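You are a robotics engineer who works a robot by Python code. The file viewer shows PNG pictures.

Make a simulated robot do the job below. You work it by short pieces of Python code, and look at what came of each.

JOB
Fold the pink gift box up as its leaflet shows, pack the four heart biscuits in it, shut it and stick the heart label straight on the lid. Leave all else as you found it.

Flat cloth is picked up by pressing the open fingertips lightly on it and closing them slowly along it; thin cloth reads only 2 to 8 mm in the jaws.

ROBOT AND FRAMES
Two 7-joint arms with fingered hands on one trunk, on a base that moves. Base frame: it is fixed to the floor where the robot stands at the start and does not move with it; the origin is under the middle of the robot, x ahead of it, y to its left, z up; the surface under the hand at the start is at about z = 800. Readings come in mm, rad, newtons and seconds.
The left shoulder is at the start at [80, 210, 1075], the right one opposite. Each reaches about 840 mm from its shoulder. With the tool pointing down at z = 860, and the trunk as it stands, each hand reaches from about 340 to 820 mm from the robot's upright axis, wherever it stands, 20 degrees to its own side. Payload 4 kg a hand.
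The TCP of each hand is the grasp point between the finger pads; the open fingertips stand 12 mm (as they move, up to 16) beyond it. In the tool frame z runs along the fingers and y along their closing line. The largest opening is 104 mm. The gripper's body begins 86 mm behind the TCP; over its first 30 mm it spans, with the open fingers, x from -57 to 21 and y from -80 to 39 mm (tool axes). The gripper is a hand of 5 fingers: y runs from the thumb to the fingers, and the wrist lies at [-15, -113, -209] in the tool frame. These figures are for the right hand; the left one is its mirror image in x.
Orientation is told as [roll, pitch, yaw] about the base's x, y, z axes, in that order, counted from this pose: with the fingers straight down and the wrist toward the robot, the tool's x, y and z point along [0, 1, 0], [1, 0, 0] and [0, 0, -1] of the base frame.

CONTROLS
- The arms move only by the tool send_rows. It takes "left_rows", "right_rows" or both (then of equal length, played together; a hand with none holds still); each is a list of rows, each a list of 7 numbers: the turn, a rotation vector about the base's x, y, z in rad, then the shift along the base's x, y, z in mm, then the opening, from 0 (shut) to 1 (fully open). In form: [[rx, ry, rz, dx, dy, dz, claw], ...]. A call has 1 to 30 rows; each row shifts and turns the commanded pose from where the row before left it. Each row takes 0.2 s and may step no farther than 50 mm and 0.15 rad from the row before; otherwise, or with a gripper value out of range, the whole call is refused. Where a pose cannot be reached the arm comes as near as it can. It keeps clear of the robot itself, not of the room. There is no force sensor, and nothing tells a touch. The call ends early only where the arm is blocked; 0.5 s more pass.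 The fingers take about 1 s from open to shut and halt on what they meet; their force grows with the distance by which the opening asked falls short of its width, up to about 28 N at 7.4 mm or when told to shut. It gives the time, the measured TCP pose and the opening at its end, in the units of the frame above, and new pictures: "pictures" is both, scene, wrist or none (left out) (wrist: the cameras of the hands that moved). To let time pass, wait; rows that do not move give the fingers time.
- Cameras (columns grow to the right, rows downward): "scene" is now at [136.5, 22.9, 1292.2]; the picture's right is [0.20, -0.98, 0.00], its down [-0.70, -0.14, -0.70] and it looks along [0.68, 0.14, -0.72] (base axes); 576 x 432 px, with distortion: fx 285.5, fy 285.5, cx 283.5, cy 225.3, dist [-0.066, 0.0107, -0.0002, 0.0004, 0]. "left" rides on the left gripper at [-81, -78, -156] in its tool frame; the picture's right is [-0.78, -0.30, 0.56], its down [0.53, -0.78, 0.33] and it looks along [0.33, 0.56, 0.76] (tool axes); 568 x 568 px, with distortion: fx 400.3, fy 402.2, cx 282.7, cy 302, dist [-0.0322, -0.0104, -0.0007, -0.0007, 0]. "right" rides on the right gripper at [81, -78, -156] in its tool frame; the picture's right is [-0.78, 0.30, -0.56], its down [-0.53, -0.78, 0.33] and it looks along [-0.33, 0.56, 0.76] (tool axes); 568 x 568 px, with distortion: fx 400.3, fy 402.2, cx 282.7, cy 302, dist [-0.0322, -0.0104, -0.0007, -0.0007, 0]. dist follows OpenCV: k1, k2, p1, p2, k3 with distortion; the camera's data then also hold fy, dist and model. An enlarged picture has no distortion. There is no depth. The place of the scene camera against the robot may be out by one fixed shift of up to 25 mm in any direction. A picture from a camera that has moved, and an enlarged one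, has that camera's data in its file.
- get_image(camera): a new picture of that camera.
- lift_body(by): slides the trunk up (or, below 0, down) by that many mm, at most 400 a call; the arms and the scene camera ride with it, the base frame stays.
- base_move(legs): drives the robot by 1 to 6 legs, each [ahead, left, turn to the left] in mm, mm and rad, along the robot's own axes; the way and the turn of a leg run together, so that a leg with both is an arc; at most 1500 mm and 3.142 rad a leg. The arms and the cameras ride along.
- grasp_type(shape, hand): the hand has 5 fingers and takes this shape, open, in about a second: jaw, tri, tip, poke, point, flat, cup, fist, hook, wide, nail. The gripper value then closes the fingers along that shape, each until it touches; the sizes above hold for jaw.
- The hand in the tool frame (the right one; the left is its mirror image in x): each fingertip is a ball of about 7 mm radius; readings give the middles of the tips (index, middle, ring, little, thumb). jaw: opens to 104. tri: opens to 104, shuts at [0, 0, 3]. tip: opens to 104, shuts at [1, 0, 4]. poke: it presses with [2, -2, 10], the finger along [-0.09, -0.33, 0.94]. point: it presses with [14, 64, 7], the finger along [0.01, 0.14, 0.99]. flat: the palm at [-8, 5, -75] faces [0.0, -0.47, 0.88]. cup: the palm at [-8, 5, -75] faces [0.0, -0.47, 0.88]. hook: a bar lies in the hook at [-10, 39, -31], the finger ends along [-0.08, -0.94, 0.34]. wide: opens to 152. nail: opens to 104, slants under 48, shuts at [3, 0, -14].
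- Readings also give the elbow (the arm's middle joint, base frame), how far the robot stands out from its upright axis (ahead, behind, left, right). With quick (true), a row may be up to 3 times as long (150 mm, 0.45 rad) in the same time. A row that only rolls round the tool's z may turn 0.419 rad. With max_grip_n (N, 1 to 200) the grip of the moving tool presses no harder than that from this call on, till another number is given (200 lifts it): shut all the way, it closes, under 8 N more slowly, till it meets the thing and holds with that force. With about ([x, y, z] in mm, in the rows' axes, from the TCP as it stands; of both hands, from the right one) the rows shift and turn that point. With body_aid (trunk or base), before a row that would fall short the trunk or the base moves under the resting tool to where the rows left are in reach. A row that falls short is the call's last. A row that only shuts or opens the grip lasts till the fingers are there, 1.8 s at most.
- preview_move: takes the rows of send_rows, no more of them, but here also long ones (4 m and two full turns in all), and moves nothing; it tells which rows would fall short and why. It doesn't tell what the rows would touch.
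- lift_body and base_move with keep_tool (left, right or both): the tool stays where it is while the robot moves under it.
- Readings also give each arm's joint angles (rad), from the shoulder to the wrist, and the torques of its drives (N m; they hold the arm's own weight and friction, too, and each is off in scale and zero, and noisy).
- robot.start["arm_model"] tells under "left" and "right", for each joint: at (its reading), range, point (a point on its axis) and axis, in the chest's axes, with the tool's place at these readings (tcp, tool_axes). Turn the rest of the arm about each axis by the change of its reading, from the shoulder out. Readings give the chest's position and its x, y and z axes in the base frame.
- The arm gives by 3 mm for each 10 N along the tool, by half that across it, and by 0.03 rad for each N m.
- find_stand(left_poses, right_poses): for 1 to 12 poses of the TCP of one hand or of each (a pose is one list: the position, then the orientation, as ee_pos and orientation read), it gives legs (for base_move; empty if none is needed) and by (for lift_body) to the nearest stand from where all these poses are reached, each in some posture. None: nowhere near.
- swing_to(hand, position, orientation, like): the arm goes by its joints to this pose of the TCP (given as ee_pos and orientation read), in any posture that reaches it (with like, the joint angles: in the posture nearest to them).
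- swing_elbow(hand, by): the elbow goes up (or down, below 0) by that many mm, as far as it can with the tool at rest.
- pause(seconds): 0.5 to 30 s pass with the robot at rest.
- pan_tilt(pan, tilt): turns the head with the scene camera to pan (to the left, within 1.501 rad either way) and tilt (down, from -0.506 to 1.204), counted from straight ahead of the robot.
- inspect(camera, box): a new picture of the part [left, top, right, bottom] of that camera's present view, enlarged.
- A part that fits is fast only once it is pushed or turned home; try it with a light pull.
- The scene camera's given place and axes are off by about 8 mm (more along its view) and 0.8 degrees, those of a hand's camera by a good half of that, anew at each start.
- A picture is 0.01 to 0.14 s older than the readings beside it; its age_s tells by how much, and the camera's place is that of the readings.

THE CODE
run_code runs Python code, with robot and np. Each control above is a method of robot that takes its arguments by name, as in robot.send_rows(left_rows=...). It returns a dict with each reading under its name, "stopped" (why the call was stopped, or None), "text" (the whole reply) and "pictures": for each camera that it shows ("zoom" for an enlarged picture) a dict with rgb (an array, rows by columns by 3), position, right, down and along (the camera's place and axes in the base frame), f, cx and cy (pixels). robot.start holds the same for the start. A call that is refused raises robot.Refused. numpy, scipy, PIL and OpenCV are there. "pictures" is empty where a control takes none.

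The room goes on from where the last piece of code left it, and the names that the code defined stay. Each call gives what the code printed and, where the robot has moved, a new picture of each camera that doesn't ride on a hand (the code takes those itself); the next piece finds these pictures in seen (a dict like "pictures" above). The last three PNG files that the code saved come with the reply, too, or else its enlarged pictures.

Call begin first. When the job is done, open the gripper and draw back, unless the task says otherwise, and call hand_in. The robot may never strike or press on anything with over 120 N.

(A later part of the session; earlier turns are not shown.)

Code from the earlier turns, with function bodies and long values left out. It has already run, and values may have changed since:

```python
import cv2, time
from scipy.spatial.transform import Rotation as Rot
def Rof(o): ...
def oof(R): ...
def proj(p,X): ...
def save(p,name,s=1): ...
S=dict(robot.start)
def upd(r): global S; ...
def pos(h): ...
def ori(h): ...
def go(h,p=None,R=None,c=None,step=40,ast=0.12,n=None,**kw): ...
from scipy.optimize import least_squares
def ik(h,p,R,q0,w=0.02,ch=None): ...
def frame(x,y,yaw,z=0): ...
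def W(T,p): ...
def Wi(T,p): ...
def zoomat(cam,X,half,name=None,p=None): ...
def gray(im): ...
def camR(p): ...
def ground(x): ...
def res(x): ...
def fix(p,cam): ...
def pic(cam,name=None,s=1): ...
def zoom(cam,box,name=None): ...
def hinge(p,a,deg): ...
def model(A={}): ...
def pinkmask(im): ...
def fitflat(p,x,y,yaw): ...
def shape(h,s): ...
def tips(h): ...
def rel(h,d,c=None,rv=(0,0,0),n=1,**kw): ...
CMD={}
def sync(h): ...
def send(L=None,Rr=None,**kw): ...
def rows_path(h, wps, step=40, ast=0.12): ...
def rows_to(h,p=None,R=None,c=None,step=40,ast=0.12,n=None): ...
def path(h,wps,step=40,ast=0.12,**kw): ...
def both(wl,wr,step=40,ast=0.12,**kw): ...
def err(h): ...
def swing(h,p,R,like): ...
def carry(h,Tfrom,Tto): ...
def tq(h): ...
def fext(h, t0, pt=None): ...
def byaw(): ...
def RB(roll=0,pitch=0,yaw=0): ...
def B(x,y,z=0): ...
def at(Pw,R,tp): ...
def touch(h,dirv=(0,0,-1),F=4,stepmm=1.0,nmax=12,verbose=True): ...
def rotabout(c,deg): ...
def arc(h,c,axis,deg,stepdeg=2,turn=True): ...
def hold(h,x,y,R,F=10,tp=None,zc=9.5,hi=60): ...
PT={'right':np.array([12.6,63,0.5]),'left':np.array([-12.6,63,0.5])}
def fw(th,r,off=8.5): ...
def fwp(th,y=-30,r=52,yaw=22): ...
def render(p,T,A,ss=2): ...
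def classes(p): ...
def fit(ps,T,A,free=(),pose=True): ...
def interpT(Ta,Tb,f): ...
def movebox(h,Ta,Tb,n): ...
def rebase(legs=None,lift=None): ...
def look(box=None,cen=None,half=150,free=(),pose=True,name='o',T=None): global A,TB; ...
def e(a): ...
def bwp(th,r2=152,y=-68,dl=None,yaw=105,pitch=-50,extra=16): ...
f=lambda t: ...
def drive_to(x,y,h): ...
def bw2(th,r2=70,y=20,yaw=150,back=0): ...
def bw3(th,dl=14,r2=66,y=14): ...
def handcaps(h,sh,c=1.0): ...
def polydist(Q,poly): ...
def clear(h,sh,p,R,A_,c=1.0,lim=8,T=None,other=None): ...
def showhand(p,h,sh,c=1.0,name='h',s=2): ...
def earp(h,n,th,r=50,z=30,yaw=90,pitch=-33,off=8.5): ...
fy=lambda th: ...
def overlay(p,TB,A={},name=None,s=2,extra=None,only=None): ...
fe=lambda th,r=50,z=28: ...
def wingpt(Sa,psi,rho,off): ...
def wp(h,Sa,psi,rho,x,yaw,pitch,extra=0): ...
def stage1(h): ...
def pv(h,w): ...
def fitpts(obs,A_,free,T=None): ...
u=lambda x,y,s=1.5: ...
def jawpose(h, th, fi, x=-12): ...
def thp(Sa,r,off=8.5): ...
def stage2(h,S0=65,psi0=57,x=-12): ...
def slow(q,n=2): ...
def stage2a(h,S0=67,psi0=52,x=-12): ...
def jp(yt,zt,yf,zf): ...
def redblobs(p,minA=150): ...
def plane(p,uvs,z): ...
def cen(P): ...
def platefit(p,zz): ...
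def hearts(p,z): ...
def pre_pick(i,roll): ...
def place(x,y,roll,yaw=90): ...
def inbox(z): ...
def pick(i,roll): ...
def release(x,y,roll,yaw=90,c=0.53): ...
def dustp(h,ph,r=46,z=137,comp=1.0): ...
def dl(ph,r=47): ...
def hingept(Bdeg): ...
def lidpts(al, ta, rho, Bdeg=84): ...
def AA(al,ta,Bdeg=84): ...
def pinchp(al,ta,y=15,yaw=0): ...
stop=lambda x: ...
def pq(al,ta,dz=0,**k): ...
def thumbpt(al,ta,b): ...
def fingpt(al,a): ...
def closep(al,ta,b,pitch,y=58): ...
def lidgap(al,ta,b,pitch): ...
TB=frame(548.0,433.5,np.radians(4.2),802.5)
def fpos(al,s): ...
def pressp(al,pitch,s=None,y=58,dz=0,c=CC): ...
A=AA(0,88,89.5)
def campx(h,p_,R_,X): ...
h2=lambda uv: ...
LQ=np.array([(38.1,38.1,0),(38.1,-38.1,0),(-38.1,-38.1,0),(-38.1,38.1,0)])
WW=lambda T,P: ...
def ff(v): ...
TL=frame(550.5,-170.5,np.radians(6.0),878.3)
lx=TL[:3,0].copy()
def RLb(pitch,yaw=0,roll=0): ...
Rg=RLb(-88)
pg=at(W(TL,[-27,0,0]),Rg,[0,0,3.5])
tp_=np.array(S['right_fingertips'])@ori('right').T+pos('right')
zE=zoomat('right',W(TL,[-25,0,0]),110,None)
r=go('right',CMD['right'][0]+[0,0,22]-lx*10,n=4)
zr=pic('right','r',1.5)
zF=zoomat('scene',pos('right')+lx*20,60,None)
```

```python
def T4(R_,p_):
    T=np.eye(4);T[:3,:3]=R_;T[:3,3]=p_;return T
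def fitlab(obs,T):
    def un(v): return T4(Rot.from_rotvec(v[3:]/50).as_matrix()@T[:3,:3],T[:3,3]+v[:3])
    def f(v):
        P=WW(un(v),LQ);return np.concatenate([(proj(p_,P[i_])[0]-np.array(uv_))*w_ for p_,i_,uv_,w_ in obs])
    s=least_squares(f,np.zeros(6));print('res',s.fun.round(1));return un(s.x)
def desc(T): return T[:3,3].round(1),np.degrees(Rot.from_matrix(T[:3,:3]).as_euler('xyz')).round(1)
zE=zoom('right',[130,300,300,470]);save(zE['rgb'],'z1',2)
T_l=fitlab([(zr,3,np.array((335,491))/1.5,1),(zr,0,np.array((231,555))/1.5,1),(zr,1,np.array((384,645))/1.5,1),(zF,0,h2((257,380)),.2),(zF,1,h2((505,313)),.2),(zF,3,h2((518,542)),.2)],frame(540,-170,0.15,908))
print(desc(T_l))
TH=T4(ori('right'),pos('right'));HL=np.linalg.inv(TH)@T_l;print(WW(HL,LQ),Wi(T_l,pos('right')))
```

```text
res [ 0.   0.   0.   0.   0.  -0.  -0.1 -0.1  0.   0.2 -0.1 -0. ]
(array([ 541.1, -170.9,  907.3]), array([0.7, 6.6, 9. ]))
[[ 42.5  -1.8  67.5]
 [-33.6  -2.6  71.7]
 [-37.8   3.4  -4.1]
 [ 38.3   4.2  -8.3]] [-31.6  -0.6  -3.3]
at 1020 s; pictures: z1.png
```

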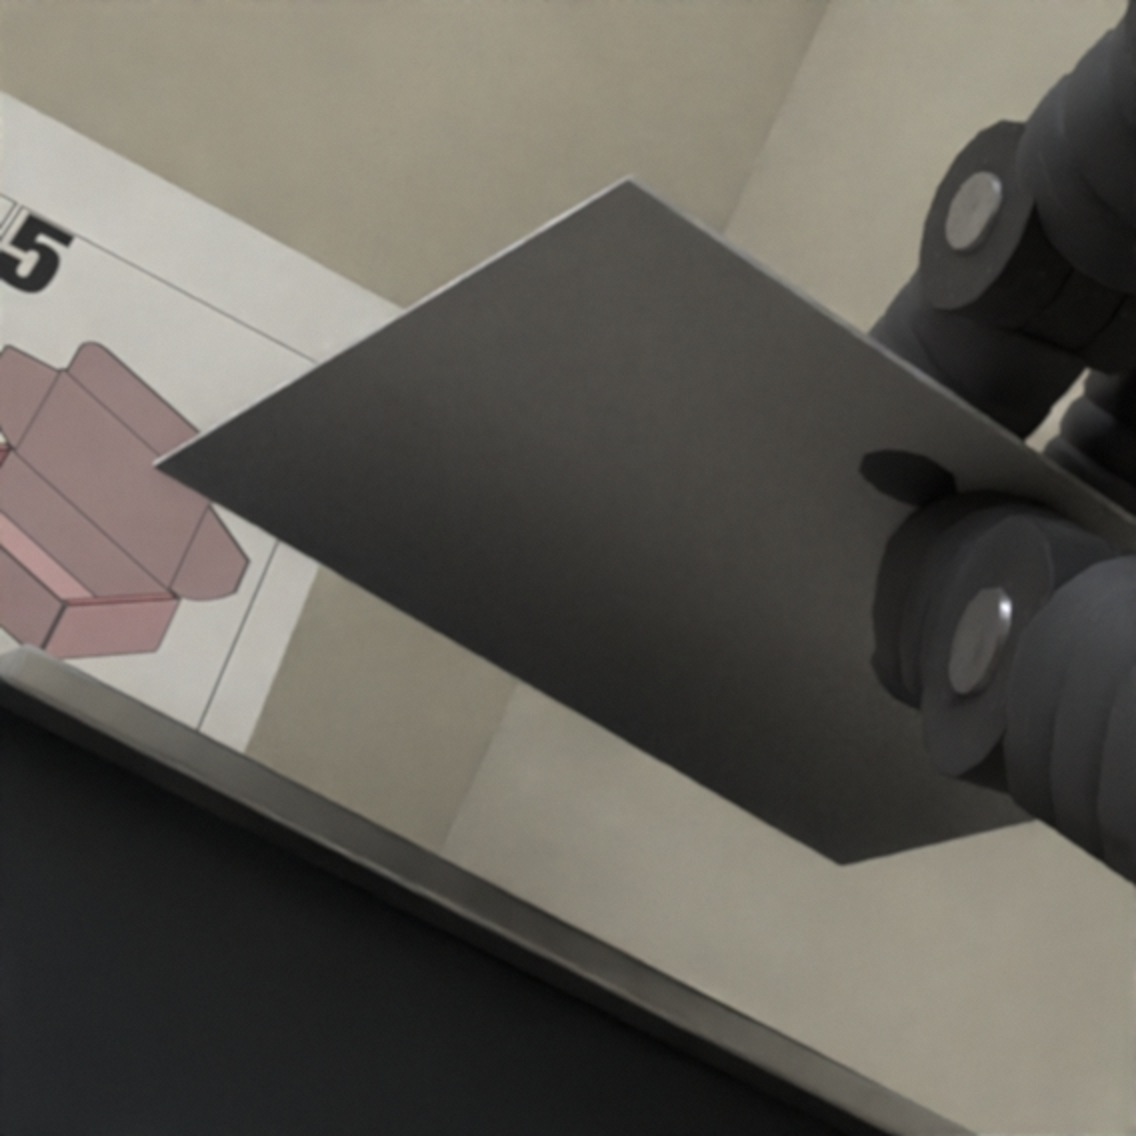

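```python
print(TB[:3,3],np.degrees(byaw()))
z=look(cen=B(0,0,50),half=110,free=[],pose=True,name='o')
ZL=70.0
def labT(th,dx=0,dy=0,dz=0,yaw=0,roll=0):
    return TB@T4(Rot.from_euler('z',np.radians(yaw)).as_matrix()@Rot.from_euler('x',np.radians(roll)).as_matrix()@Rot.from_euler('y',np.radians(th)).as_matrix(),[38.6+dx,-20+dy,ZL+dz])@T4(np.eye(3),[-38.1,0,0])
def hand_for(T):
    H_=T@np.linalg.inv(HL);return H_[:3,3],H_[:3,:3]
for th in (20,24,28):
    p_,R_=hand_for(labT(th));print(th,Wi(TB,p_),np.degrees(oof(R_)),clear('right','tri',p_,R_,A,0.0,15))
p1_,R1_=hand_for(labT(26,dz=45))
wr=[(np.array([490,-150,950.]),RLb(-72)),(np.array([490,100,955.]),R1_),(p1_,R1_)]
print(pv('right',wr+[hand_for(labT(26))]))
q_=np.array(S['right_joint angles'])
for p_,R_ in wr+[hand_for(labT(26))]:
    q_,e1,e2,pts=ik('right',p_,R_,q_);print(np.round(q_,2).tolist(),round(e1,1),pts[3],pts[5])
```

```text
[550.3 433.1 802.5] 3.3333349806041426
pose [552.7 431.6] 3.31 {} 1355
20 [-28.  -20.6  90.7] [ -5.4 -74.5   5.7] F/thumb:-7 lid/thumb:-5 T/thumb:-5
24 [-26.4 -20.6  95.3] [ -4.9 -70.5   5.2] F/thumb:1 lid/thumb:2 T/thumb:2
28 [-24.5 -20.6  99.8] [ -4.6 -66.5   4.9] F/thumb:8 lid/thumb:9 T/thumb:9
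every row is in reach
True
[1.44, 0.31, -0.55, 1.77, 1.81, -0.87, -1.24] 0.0 [ 82.8   1.7 755.4] [ 258.9 -189.4  906.7]
[1.3, -0.51, -1.05, 2.3, 0.92, -0.53, -1.25] 0.0 [ 26.6 223.2 789.7] [254.   81.6 926.1]
[1.35, -0.86, -1.83, 1.56, 0.47, 0.38, -1.43] 0.0 [ 17.1 292.4 846.9] [292.4 391.2 916.4]
[1.35, -0.74, -1.84, 1.48, 0.48, 0.47, -1.32] 0.0 [ 22.8 267.8 821.7] [292.4 391.3 871.4]
at 1020 s; pictures: scene, o.png
```

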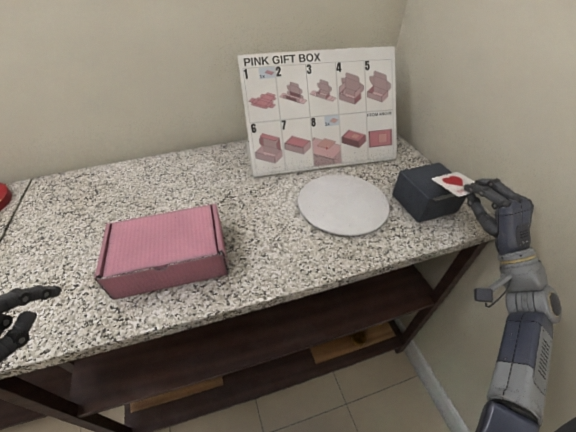

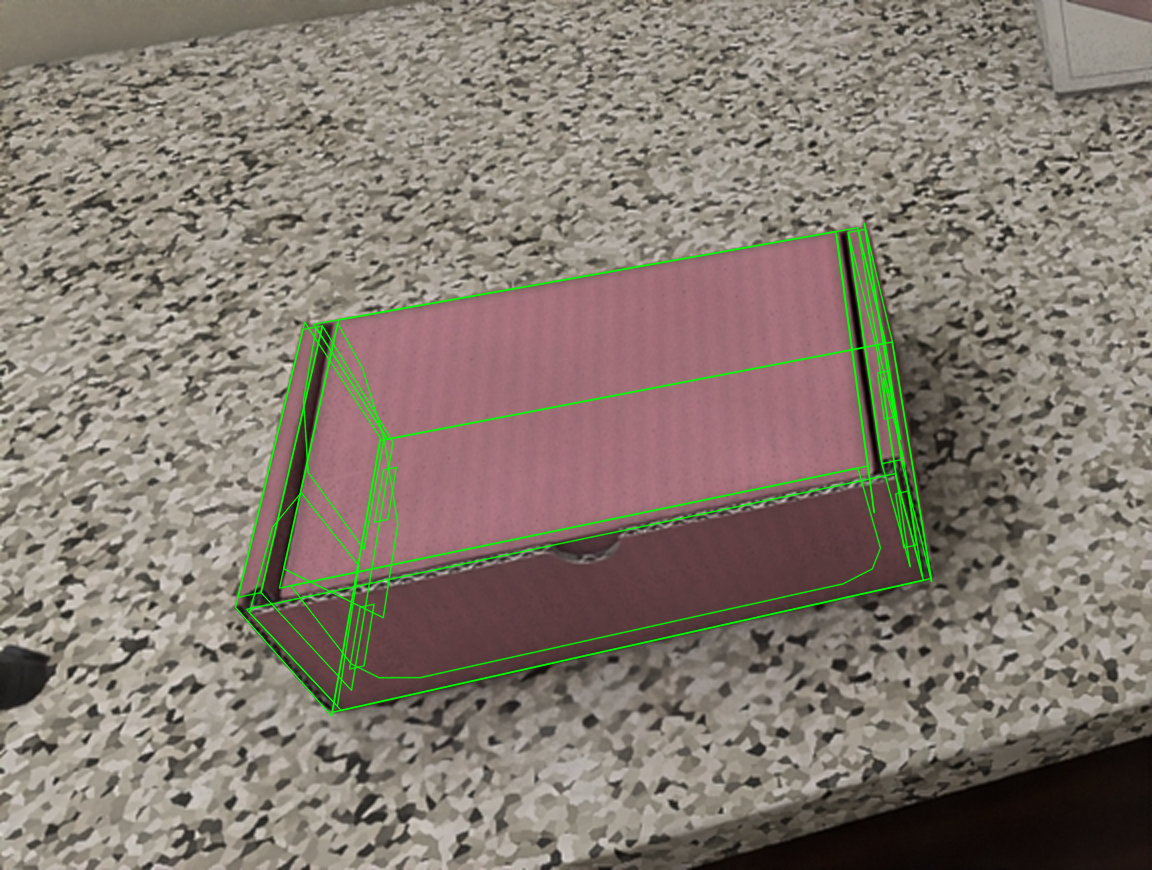

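```python
ex=TB[:3,0].copy();ey=TB[:3,1].copy()
RP=RB(0,-15,-80)
def pinp(x,y,z_): return at(B(x,y,z_),RP,PT['left'])
wl=[(np.array([420,640,1010.]),RB(0,-20,-55)),(pinp(50,110,150),RP)]
print(pv('left',wl+[(pinp(33,-20,120),RP),(pinp(33,-20,78),RP)]))
p_,R_=hand_for(labT(28));print(clear('left','point',pinp(33,-20,80),RP,A,1.0,15,other=('right','tri',p_,R_,0.0)))
r=path('left',wl);print(r['stopped'],err('left'))
p1_,R1_=hand_for(labT(28,dz=45))
wr=[(np.array([490,-150,950.]),RLb(-72)),(np.array([490,100,955.]),R1_)]
r=path('right',wr,step=25,ast=0.06);print(r['stopped'],err('right'),S['right_elbow'])
zr=pic('right','r',1)
```

```text
every row is in reach
True
lid/idx:3
None (array([ 0.6,  0.1, -1.7]), array([-0.2, -0.1,  0.1]))
None (array([-0.1, -1.7,  0.9]), array([-0.1, -0.1, -0. ])) [29.3, 206.2, 782.7]
at 1027 s; pictures: scene, r.png
```

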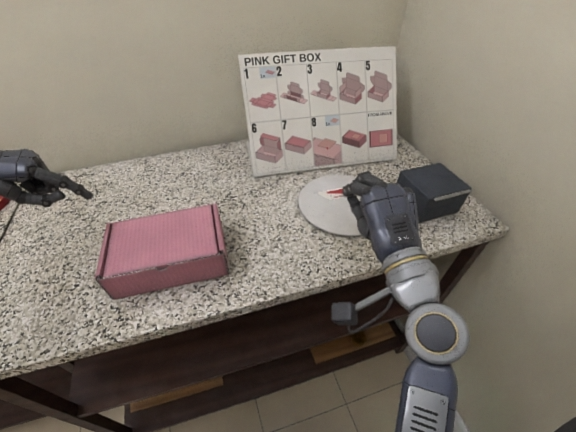

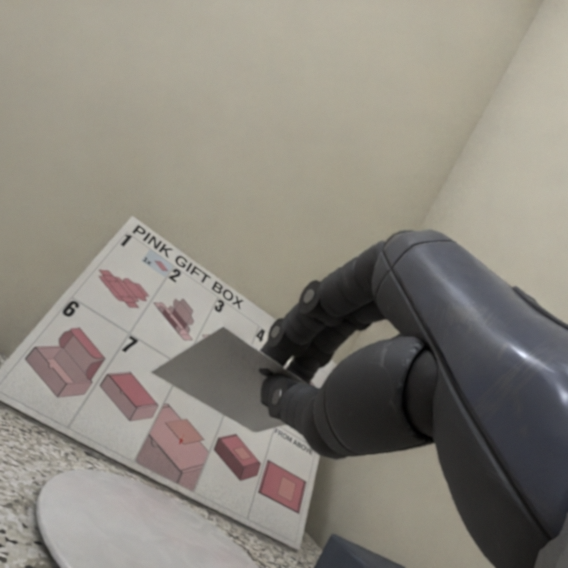

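```python
r=upd(robot.base_move(legs=[[0.,160.,0.]],keep_tool='left'));sync('left');sync('right');print(r['stopped'],S['robot x, y, heading'],pos('right'),pos('left'))
upd(robot.pan_tilt(pan=0.0,tilt=0.7))
z=look(cen=B(0,0,50),half=110,free=[],pose=True,name='o')
ex=TB[:3,0].copy();ey=TB[:3,1].copy()
p1_,R1_=hand_for(labT(28,dz=45));print(pv('right',[(p1_,R1_),hand_for(labT(28))]))
r=go('right',p1_,R1_,step=20,ast=0.06);upd(robot.pause(seconds=0.5));print(r['stopped'],err('right'),S['right_elbow'])
zr=pic('right','r',1.5);zl=pic('left','l',1.5)
```

```text
None [8.4, 441.5, -0.004] [491.1 250.4 955.6] [594.3 600.4 936.3]
pose [550.6 433.8] 3.36 {} 1898
every row is in reach
True
None (array([-1. ,  0.5,  1.3]), array([-0.1, -0.1, -0.3])) [6.6, 425.7, 832.5]
at 1035 s; pictures: scene, o.png, r.png, l.png
```

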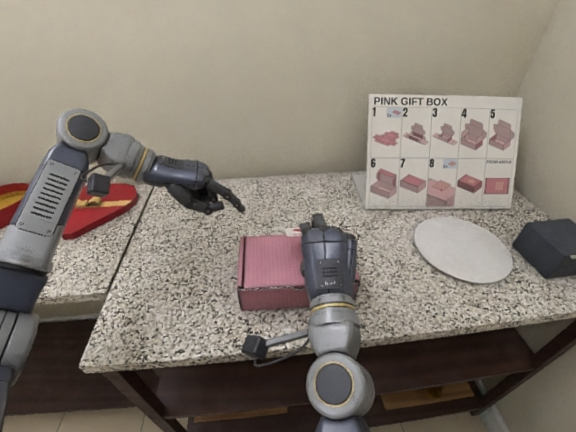

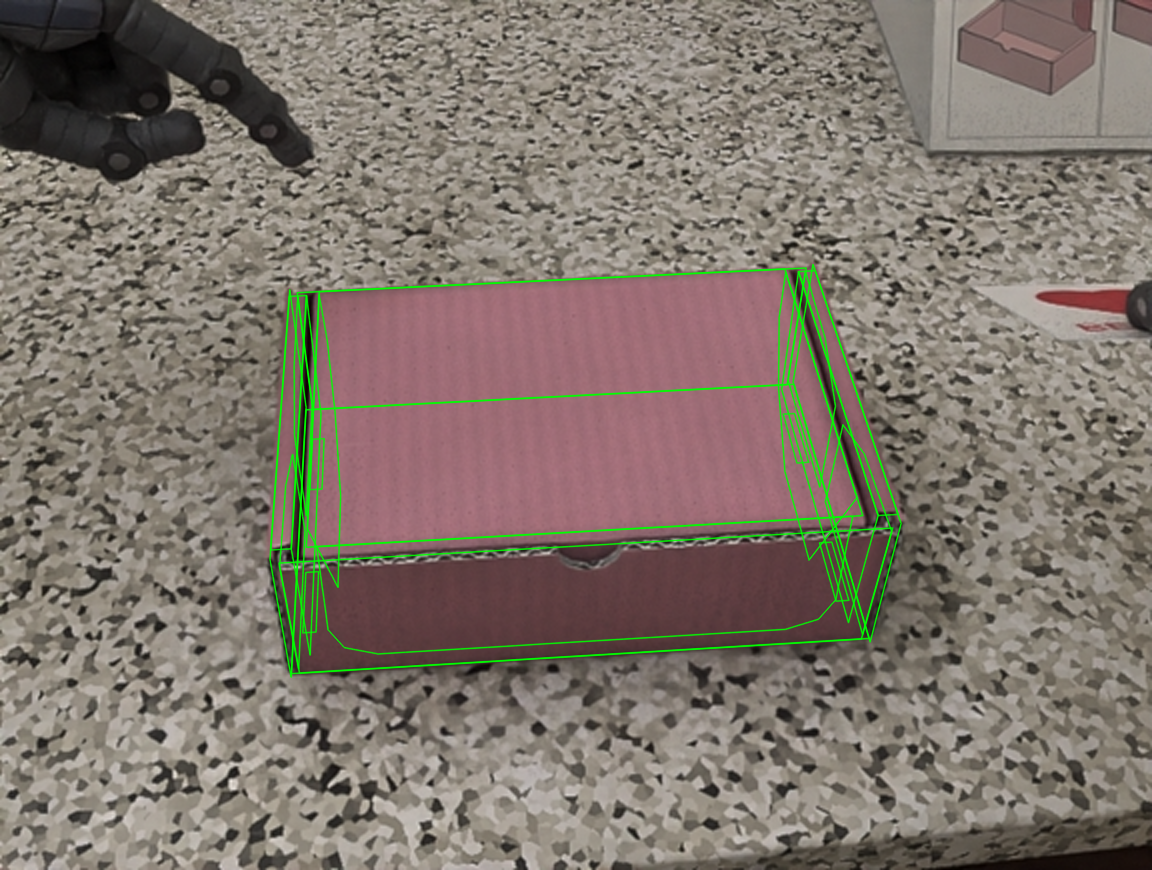

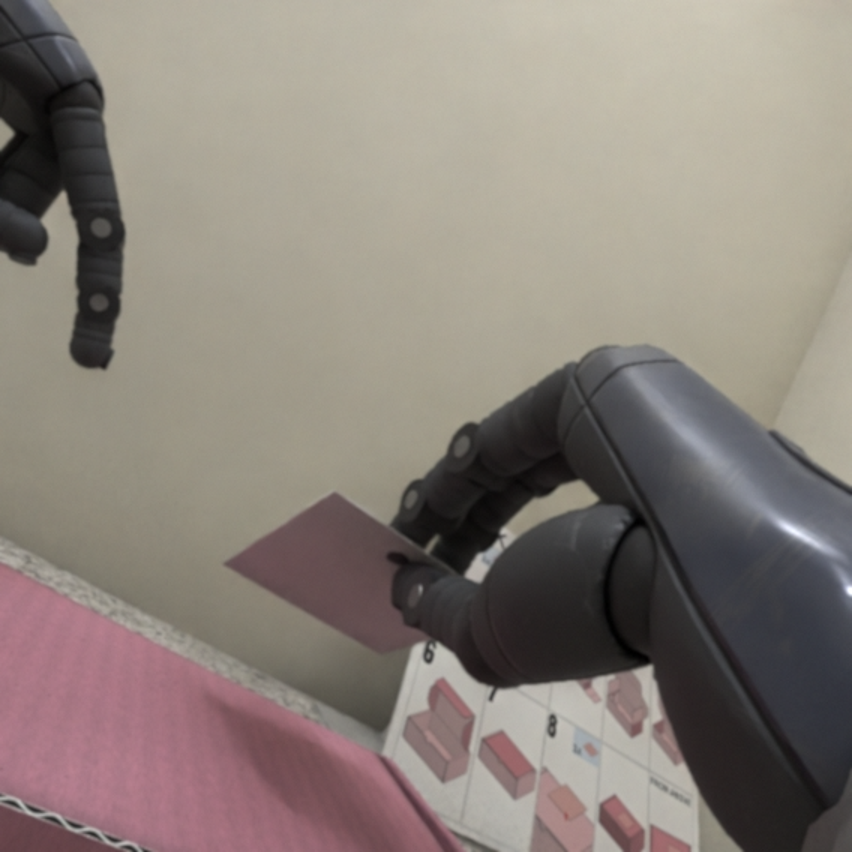

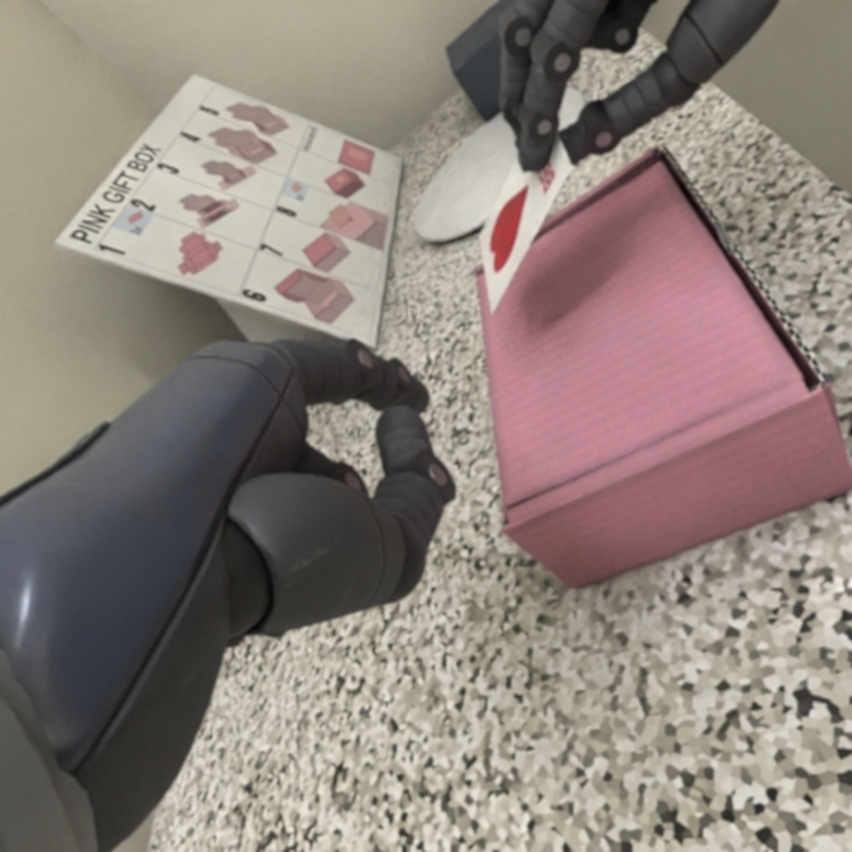

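```python
upd(robot.swing_elbow(hand='right',by=120));print(S['right_elbow'],err('right'))
p1_,R1_=hand_for(labT(26,dz=16))
r=go('right',p1_,R1_,step=10,ast=0.05);print(r['stopped'],err('right'),S['right_elbow'])
RP=RB(0,-15,-80)
r=go('left',pinp(62,10,160),RP,step=25);upd(robot.pause(seconds=0.5));print(r['stopped'],err('left'),err('right'))
zr=pic('right');zl=pic('left')
def drawlab(im,p_,T,s,col=(255,255,0)):
    uv=(proj(p_,WW(T,LQ))+.5)*s-.5;cv2.polylines(im,[np.round(uv*8).astype('i')],True,col,1,cv2.LINE_AA,3);return im
T_l=T4(ori('right'),pos('right'))@HL
zE=zoom('right',[110,290,310,490]);save(drawlab(overlay(zE,TB,A,None,2,only=['lid','F']),zE,T_l,2),'z1')
zG=zoomat('left',B(0,0,75),170,None,p=zl);save(drawlab(overlay(zG,TB,A,None,2,only=['lid','F','SL','SR']),zG,T_l,2),'z2')
zF=zoomat('scene',B(0,0,75),75,None);save(drawlab(overlay(zF,TB,A,None,2,only=['lid','F','SL','SR']),zF,T_l,2),'z3')
```

```text
[6.7, 498.2, 931.0] (array([-1. ,  0.4,  1. ]), array([-0.1, -0.1, -0.3]))
None (array([-0.5,  0.1,  1.1]), array([-0. ,  0. ,  0.1])) [-5.0, 469.6, 880.1]
None (array([-0. ,  1.8, -1.4]), array([-0.3, -0.1,  0.1])) (array([-0.9, -0.1,  1.3]), array([-0. ,  0. ,  0.1]))
at 1040 s; pictures: scene, z1.png, z2.png, z3.png
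```

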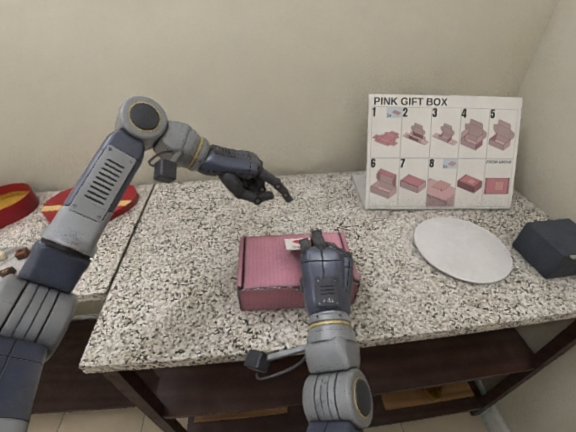

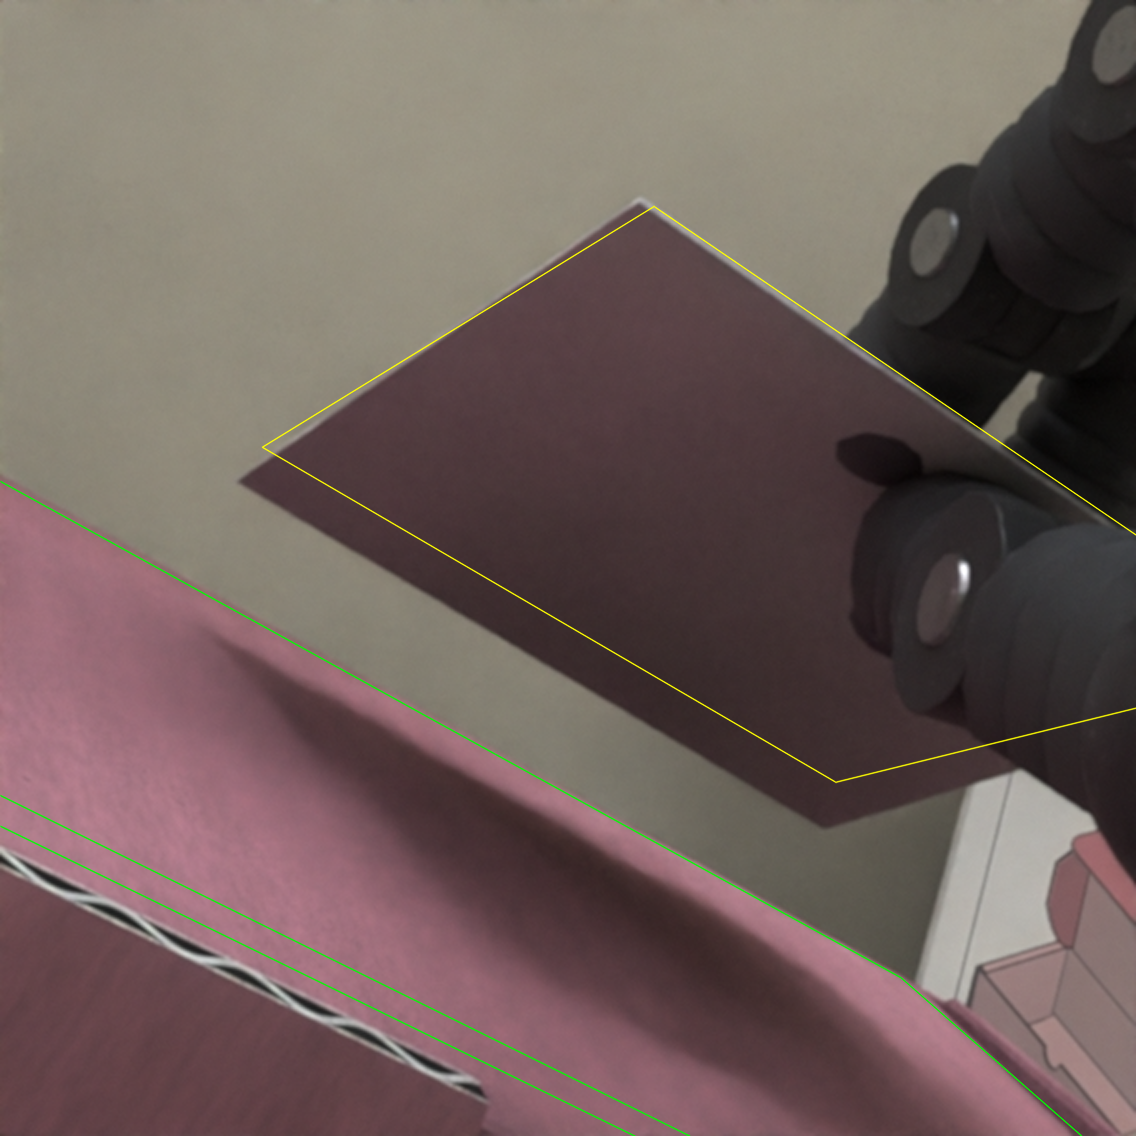

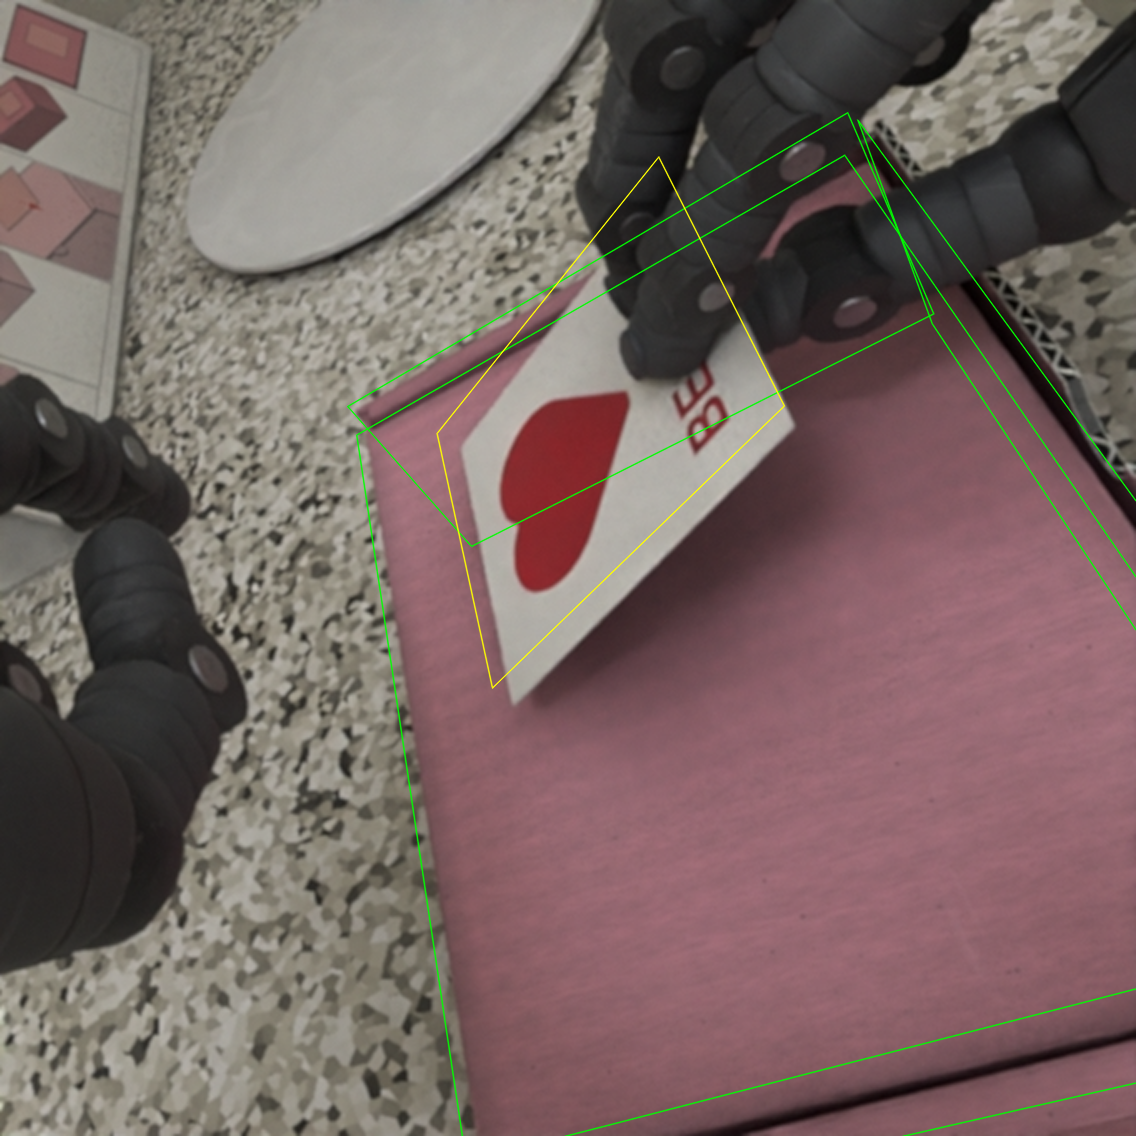

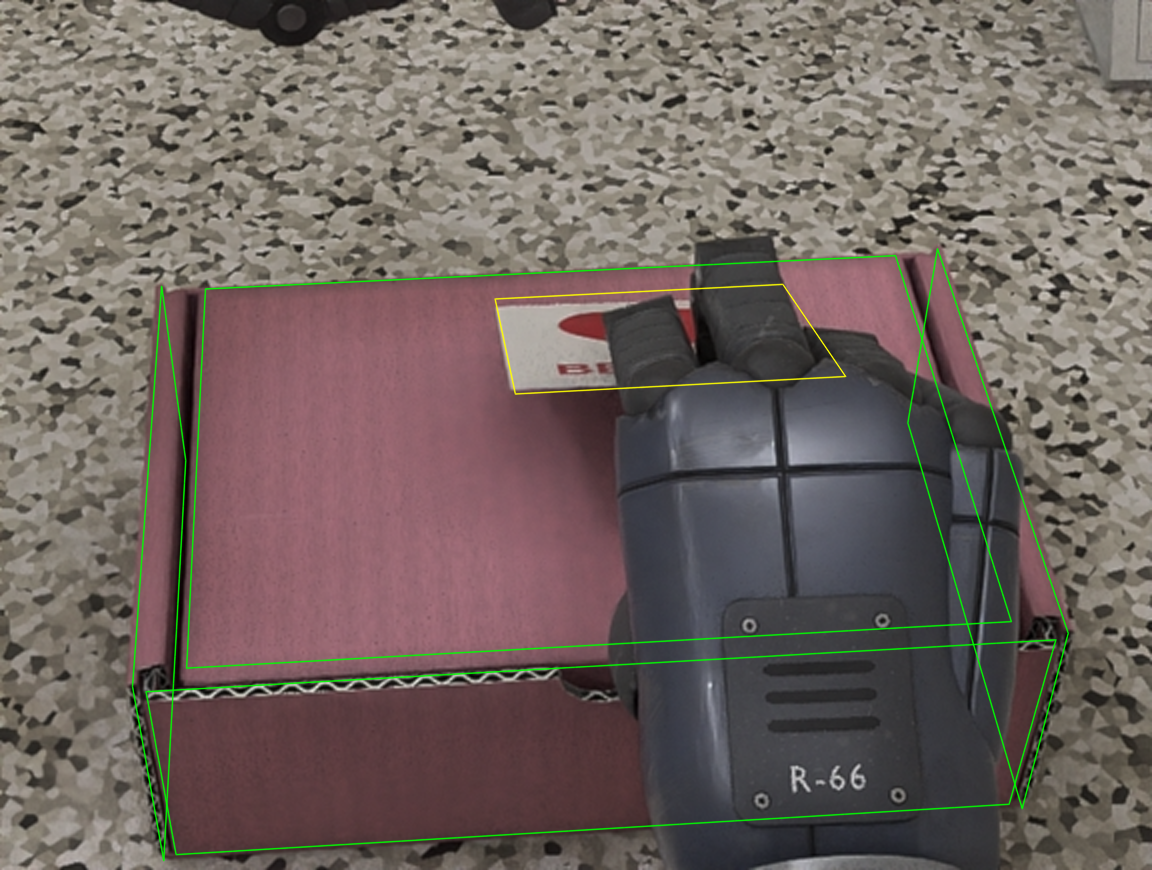

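```python
zH=zoom('left',[270,90,568,388]);save(zH['rgb'],'z1',2)
save(overlay(zl,TB,A,None,2,only=['lid','F','SL','SR']),'z2')
print(A)
```

```text
{'F': 88, 'B': 89.5, 'lid': 90.5, 'BR': 90, 'FR': 90, 'BL': 90, 'FL': 90, 'SL': 90, 'IL': 180, 'SR': 90, 'IR': 180, 'DR': 95, 'DL': 95, 'T': 88}
at 1040 s; pictures: z1.png, z2.png
```

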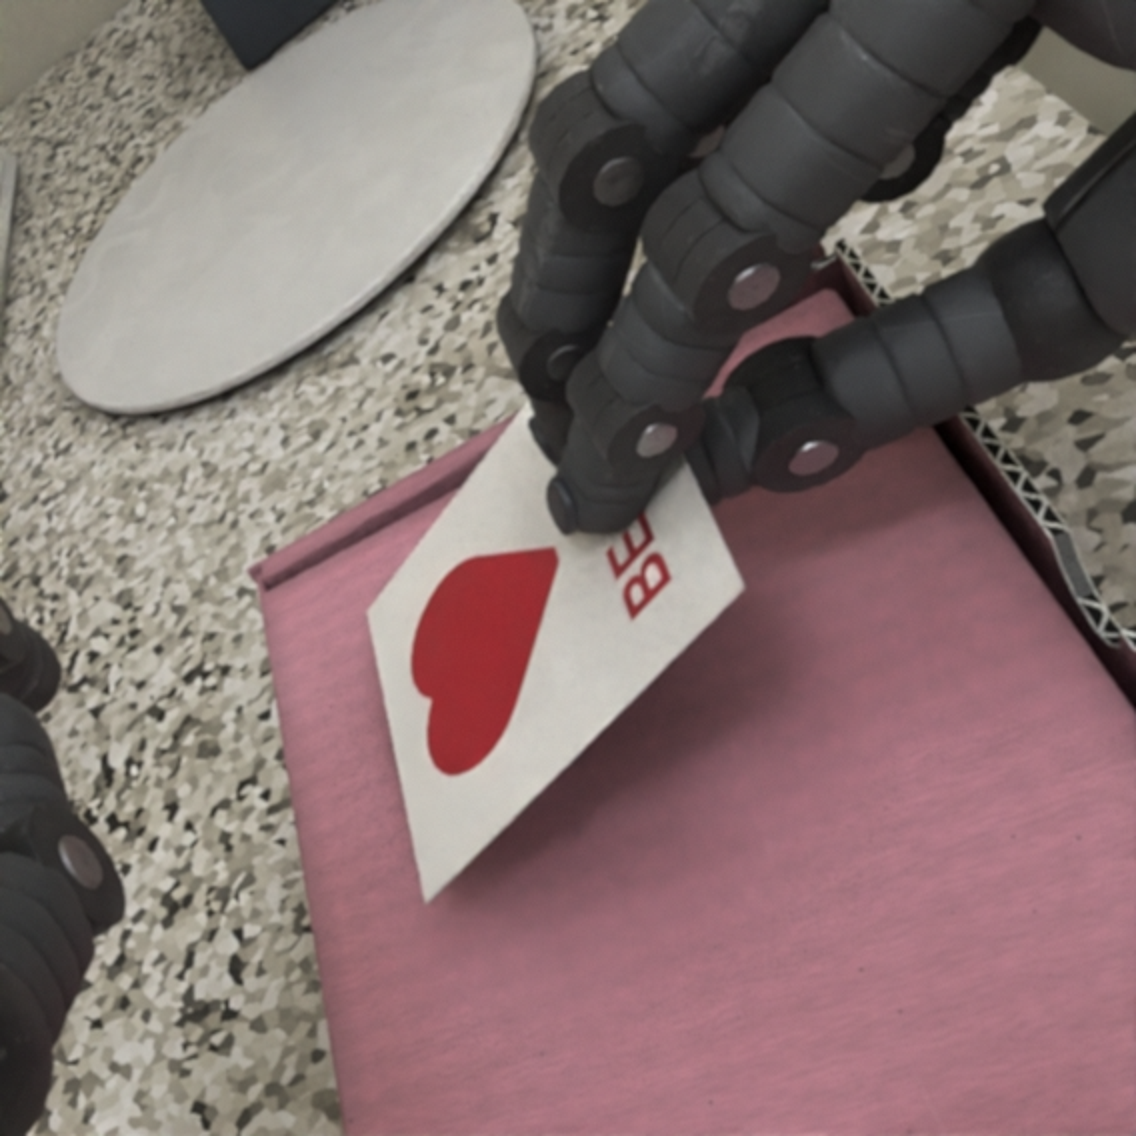

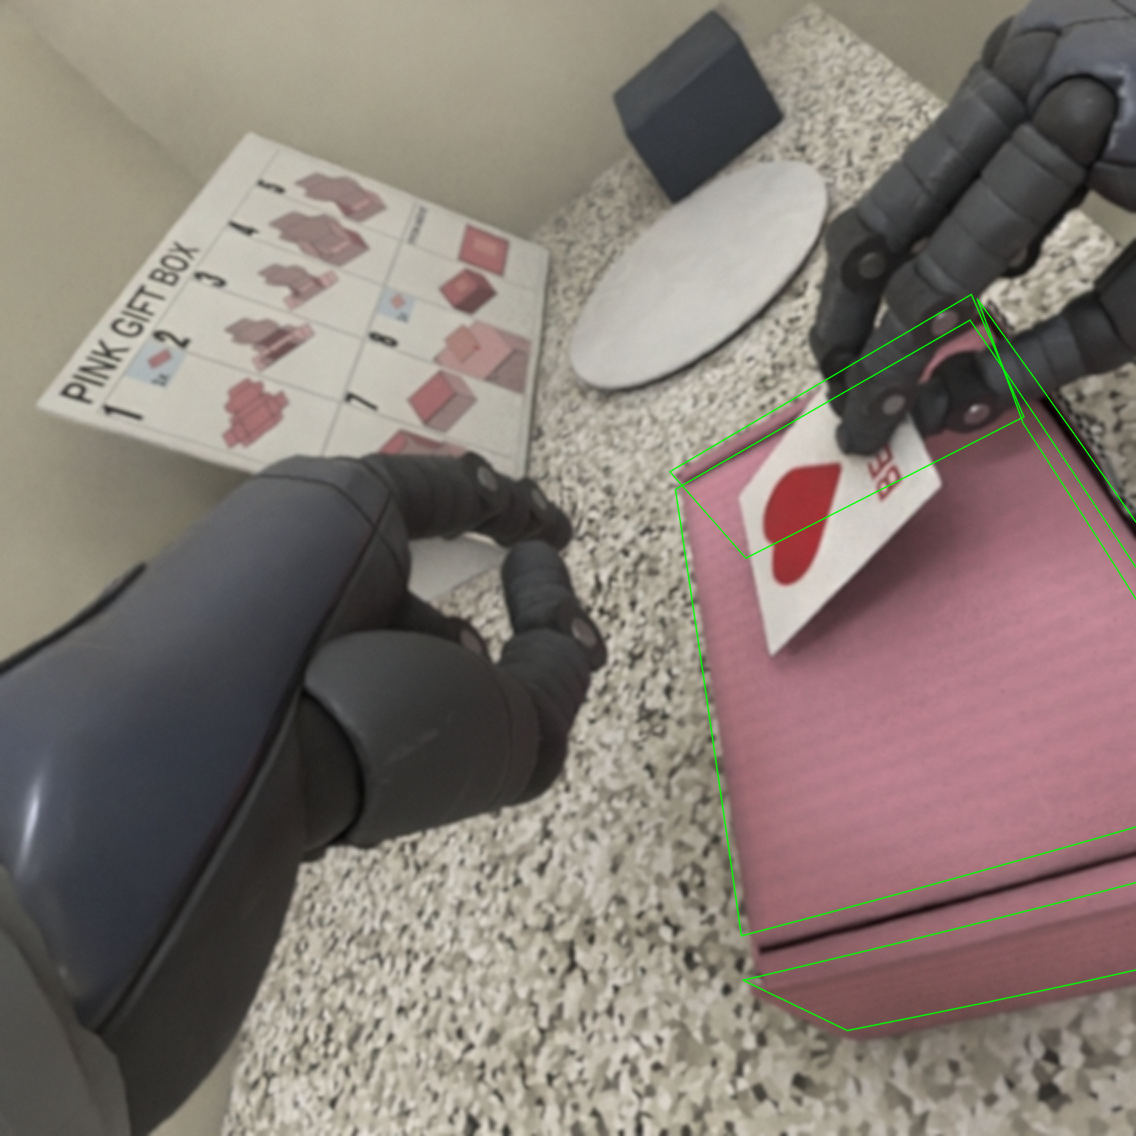

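```python
def regcam(obs):
    f=lambda v:np.concatenate([(proj(p_,B(*X_)+v)[0]-np.array(uv_))*400/p_['f'] for p_,X_,uv_ in obs]+[v*0.05])
    s=least_squares(f,np.zeros(3));print('cam off',s.x,s.fun.round(1));return s.x
def shifted(p_,v): return dict(p_,position=np.array(p_['position'])-v)
vL=regcam([(zH,(68,-109.5,70),h2((249,572))),(zl,(68,109.5,70),h2((750,980))),(zl,(68,109.5,-1),h2((852,1036))),(zH,(-69,-105.5,69),h2((840,243)))])
zH2=shifted(zH,vL)
oL=[(zH2,0,h2((427,904)),.5),(zH2,1,h2((366,613)),.5),(zH2,3,h2((745,587)),.5)]
oR=[(zE,3,h2((641,197)),.35),(zE,0,h2((238,481)),.35),(zE,1,h2((826,828)),.35)]
oS=[(zF,0,h2((496,307)),.3),(zF,3,h2((511,389)),.3)]
for nm,o_ in (('L',oL),('R',oR),('all',oL+oR+oS)):
    T_=fitlab(o_,T_l);print(nm,desc(np.linalg.inv(TB)@T_),WW(np.linalg.inv(TB)@T_,LQ)[:2])
    if nm=='R': T_R=T_
    if nm=='L': T_L=T_
```

```text
cam off [-1.4 -0.3 -2.6] [-0.2 -2.   1.1  1.9  1.9 -1.1 -3.4  0.3 -0.1 -0.  -0.1]
res [-0. -0.  0.  0. -0. -0.]
L (array([  3.6, -17.6, 102.1]), array([ 0.5, 28.5, -0.4])) [[ 37.5  20.2  84.3]
 [ 36.7 -56.   83.7]]
res [0. 0. 0. 0. 0. 0.]
R (array([ -0. , -18.6, 101.6]), array([ 0.6, 29.1, -0.7])) [[ 33.9  19.   83.4]
 [ 32.6 -57.2  82.8]]
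res [ 0.4 -1.5  1.  -1.  -1.2 -1.2 -1.4  0.8 -0.1 -0.1 -1.4 -0.9 -0.3  0.5 -0.2  0.1]
all (array([  3.4, -19.3, 101.4]), array([ 0.6, 29.1, -0.7])) [[ 37.4  18.4  83.3]
 [ 36.1 -57.8  82.6]]
at 1040 s; pictures: none, as the robot has not moved
```

```python
T_a=fitlab(oL+oR+oS,T_l)
HL=np.linalg.inv(T4(CMD['right'][1],CMD['right'][0]))@T_a
p1_,R1_=hand_for(labT(29,dz=3.5,dy=-0.5,yaw=-0.1));print(p1_-CMD['right'][0],clear('right','tri',*hand_for(labT(29)),A,0.0,15))
print(pv('right',[(p1_,R1_),(p1_-ex*60,R1_),(p1_-ex*90+[0,0,40],R1_)]))
r=go('right',p1_,R1_,n=4);upd(robot.pause(seconds=0.5));print(r['stopped'],err('right'))
T_l=T4(R1_,p1_)@HL
zE=zoom('right',[110,290,310,490]);save(drawlab(overlay(zE,TB,A,None,2,only=['lid']),zE,T_l,2),'z1')
zH=zoom('left',[270,90,568,388]);zH2=shifted(zH,vL);save(drawlab(overlay(zH2,TB,A,None,2,only=['lid']),zH2,T_l,2),'z2')
```

```text
res [ 0.4 -1.5  1.  -1.  -1.2 -1.2 -1.4  0.8 -0.1 -0.1 -1.4 -0.9 -0.3  0.5 -0.2  0.1]
[ 1.9 -1.3 -9.5] F/thumb:7 lid/thumb:8 T/thumb:8
right hand would fall short: row 2, 3 (row 2: the arm would meet the robot's body; short by 58.0 mm and 0.0 rad; another posture of the arm reaches the last pose; with body_aid the robot looks for a place from which the rows are in reach)
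False
None (array([-0.3,  0.6,  0.4]), array([-0.2,  0. , -0.1]))
at 1042 s; pictures: scene, z1.png, z2.png
```

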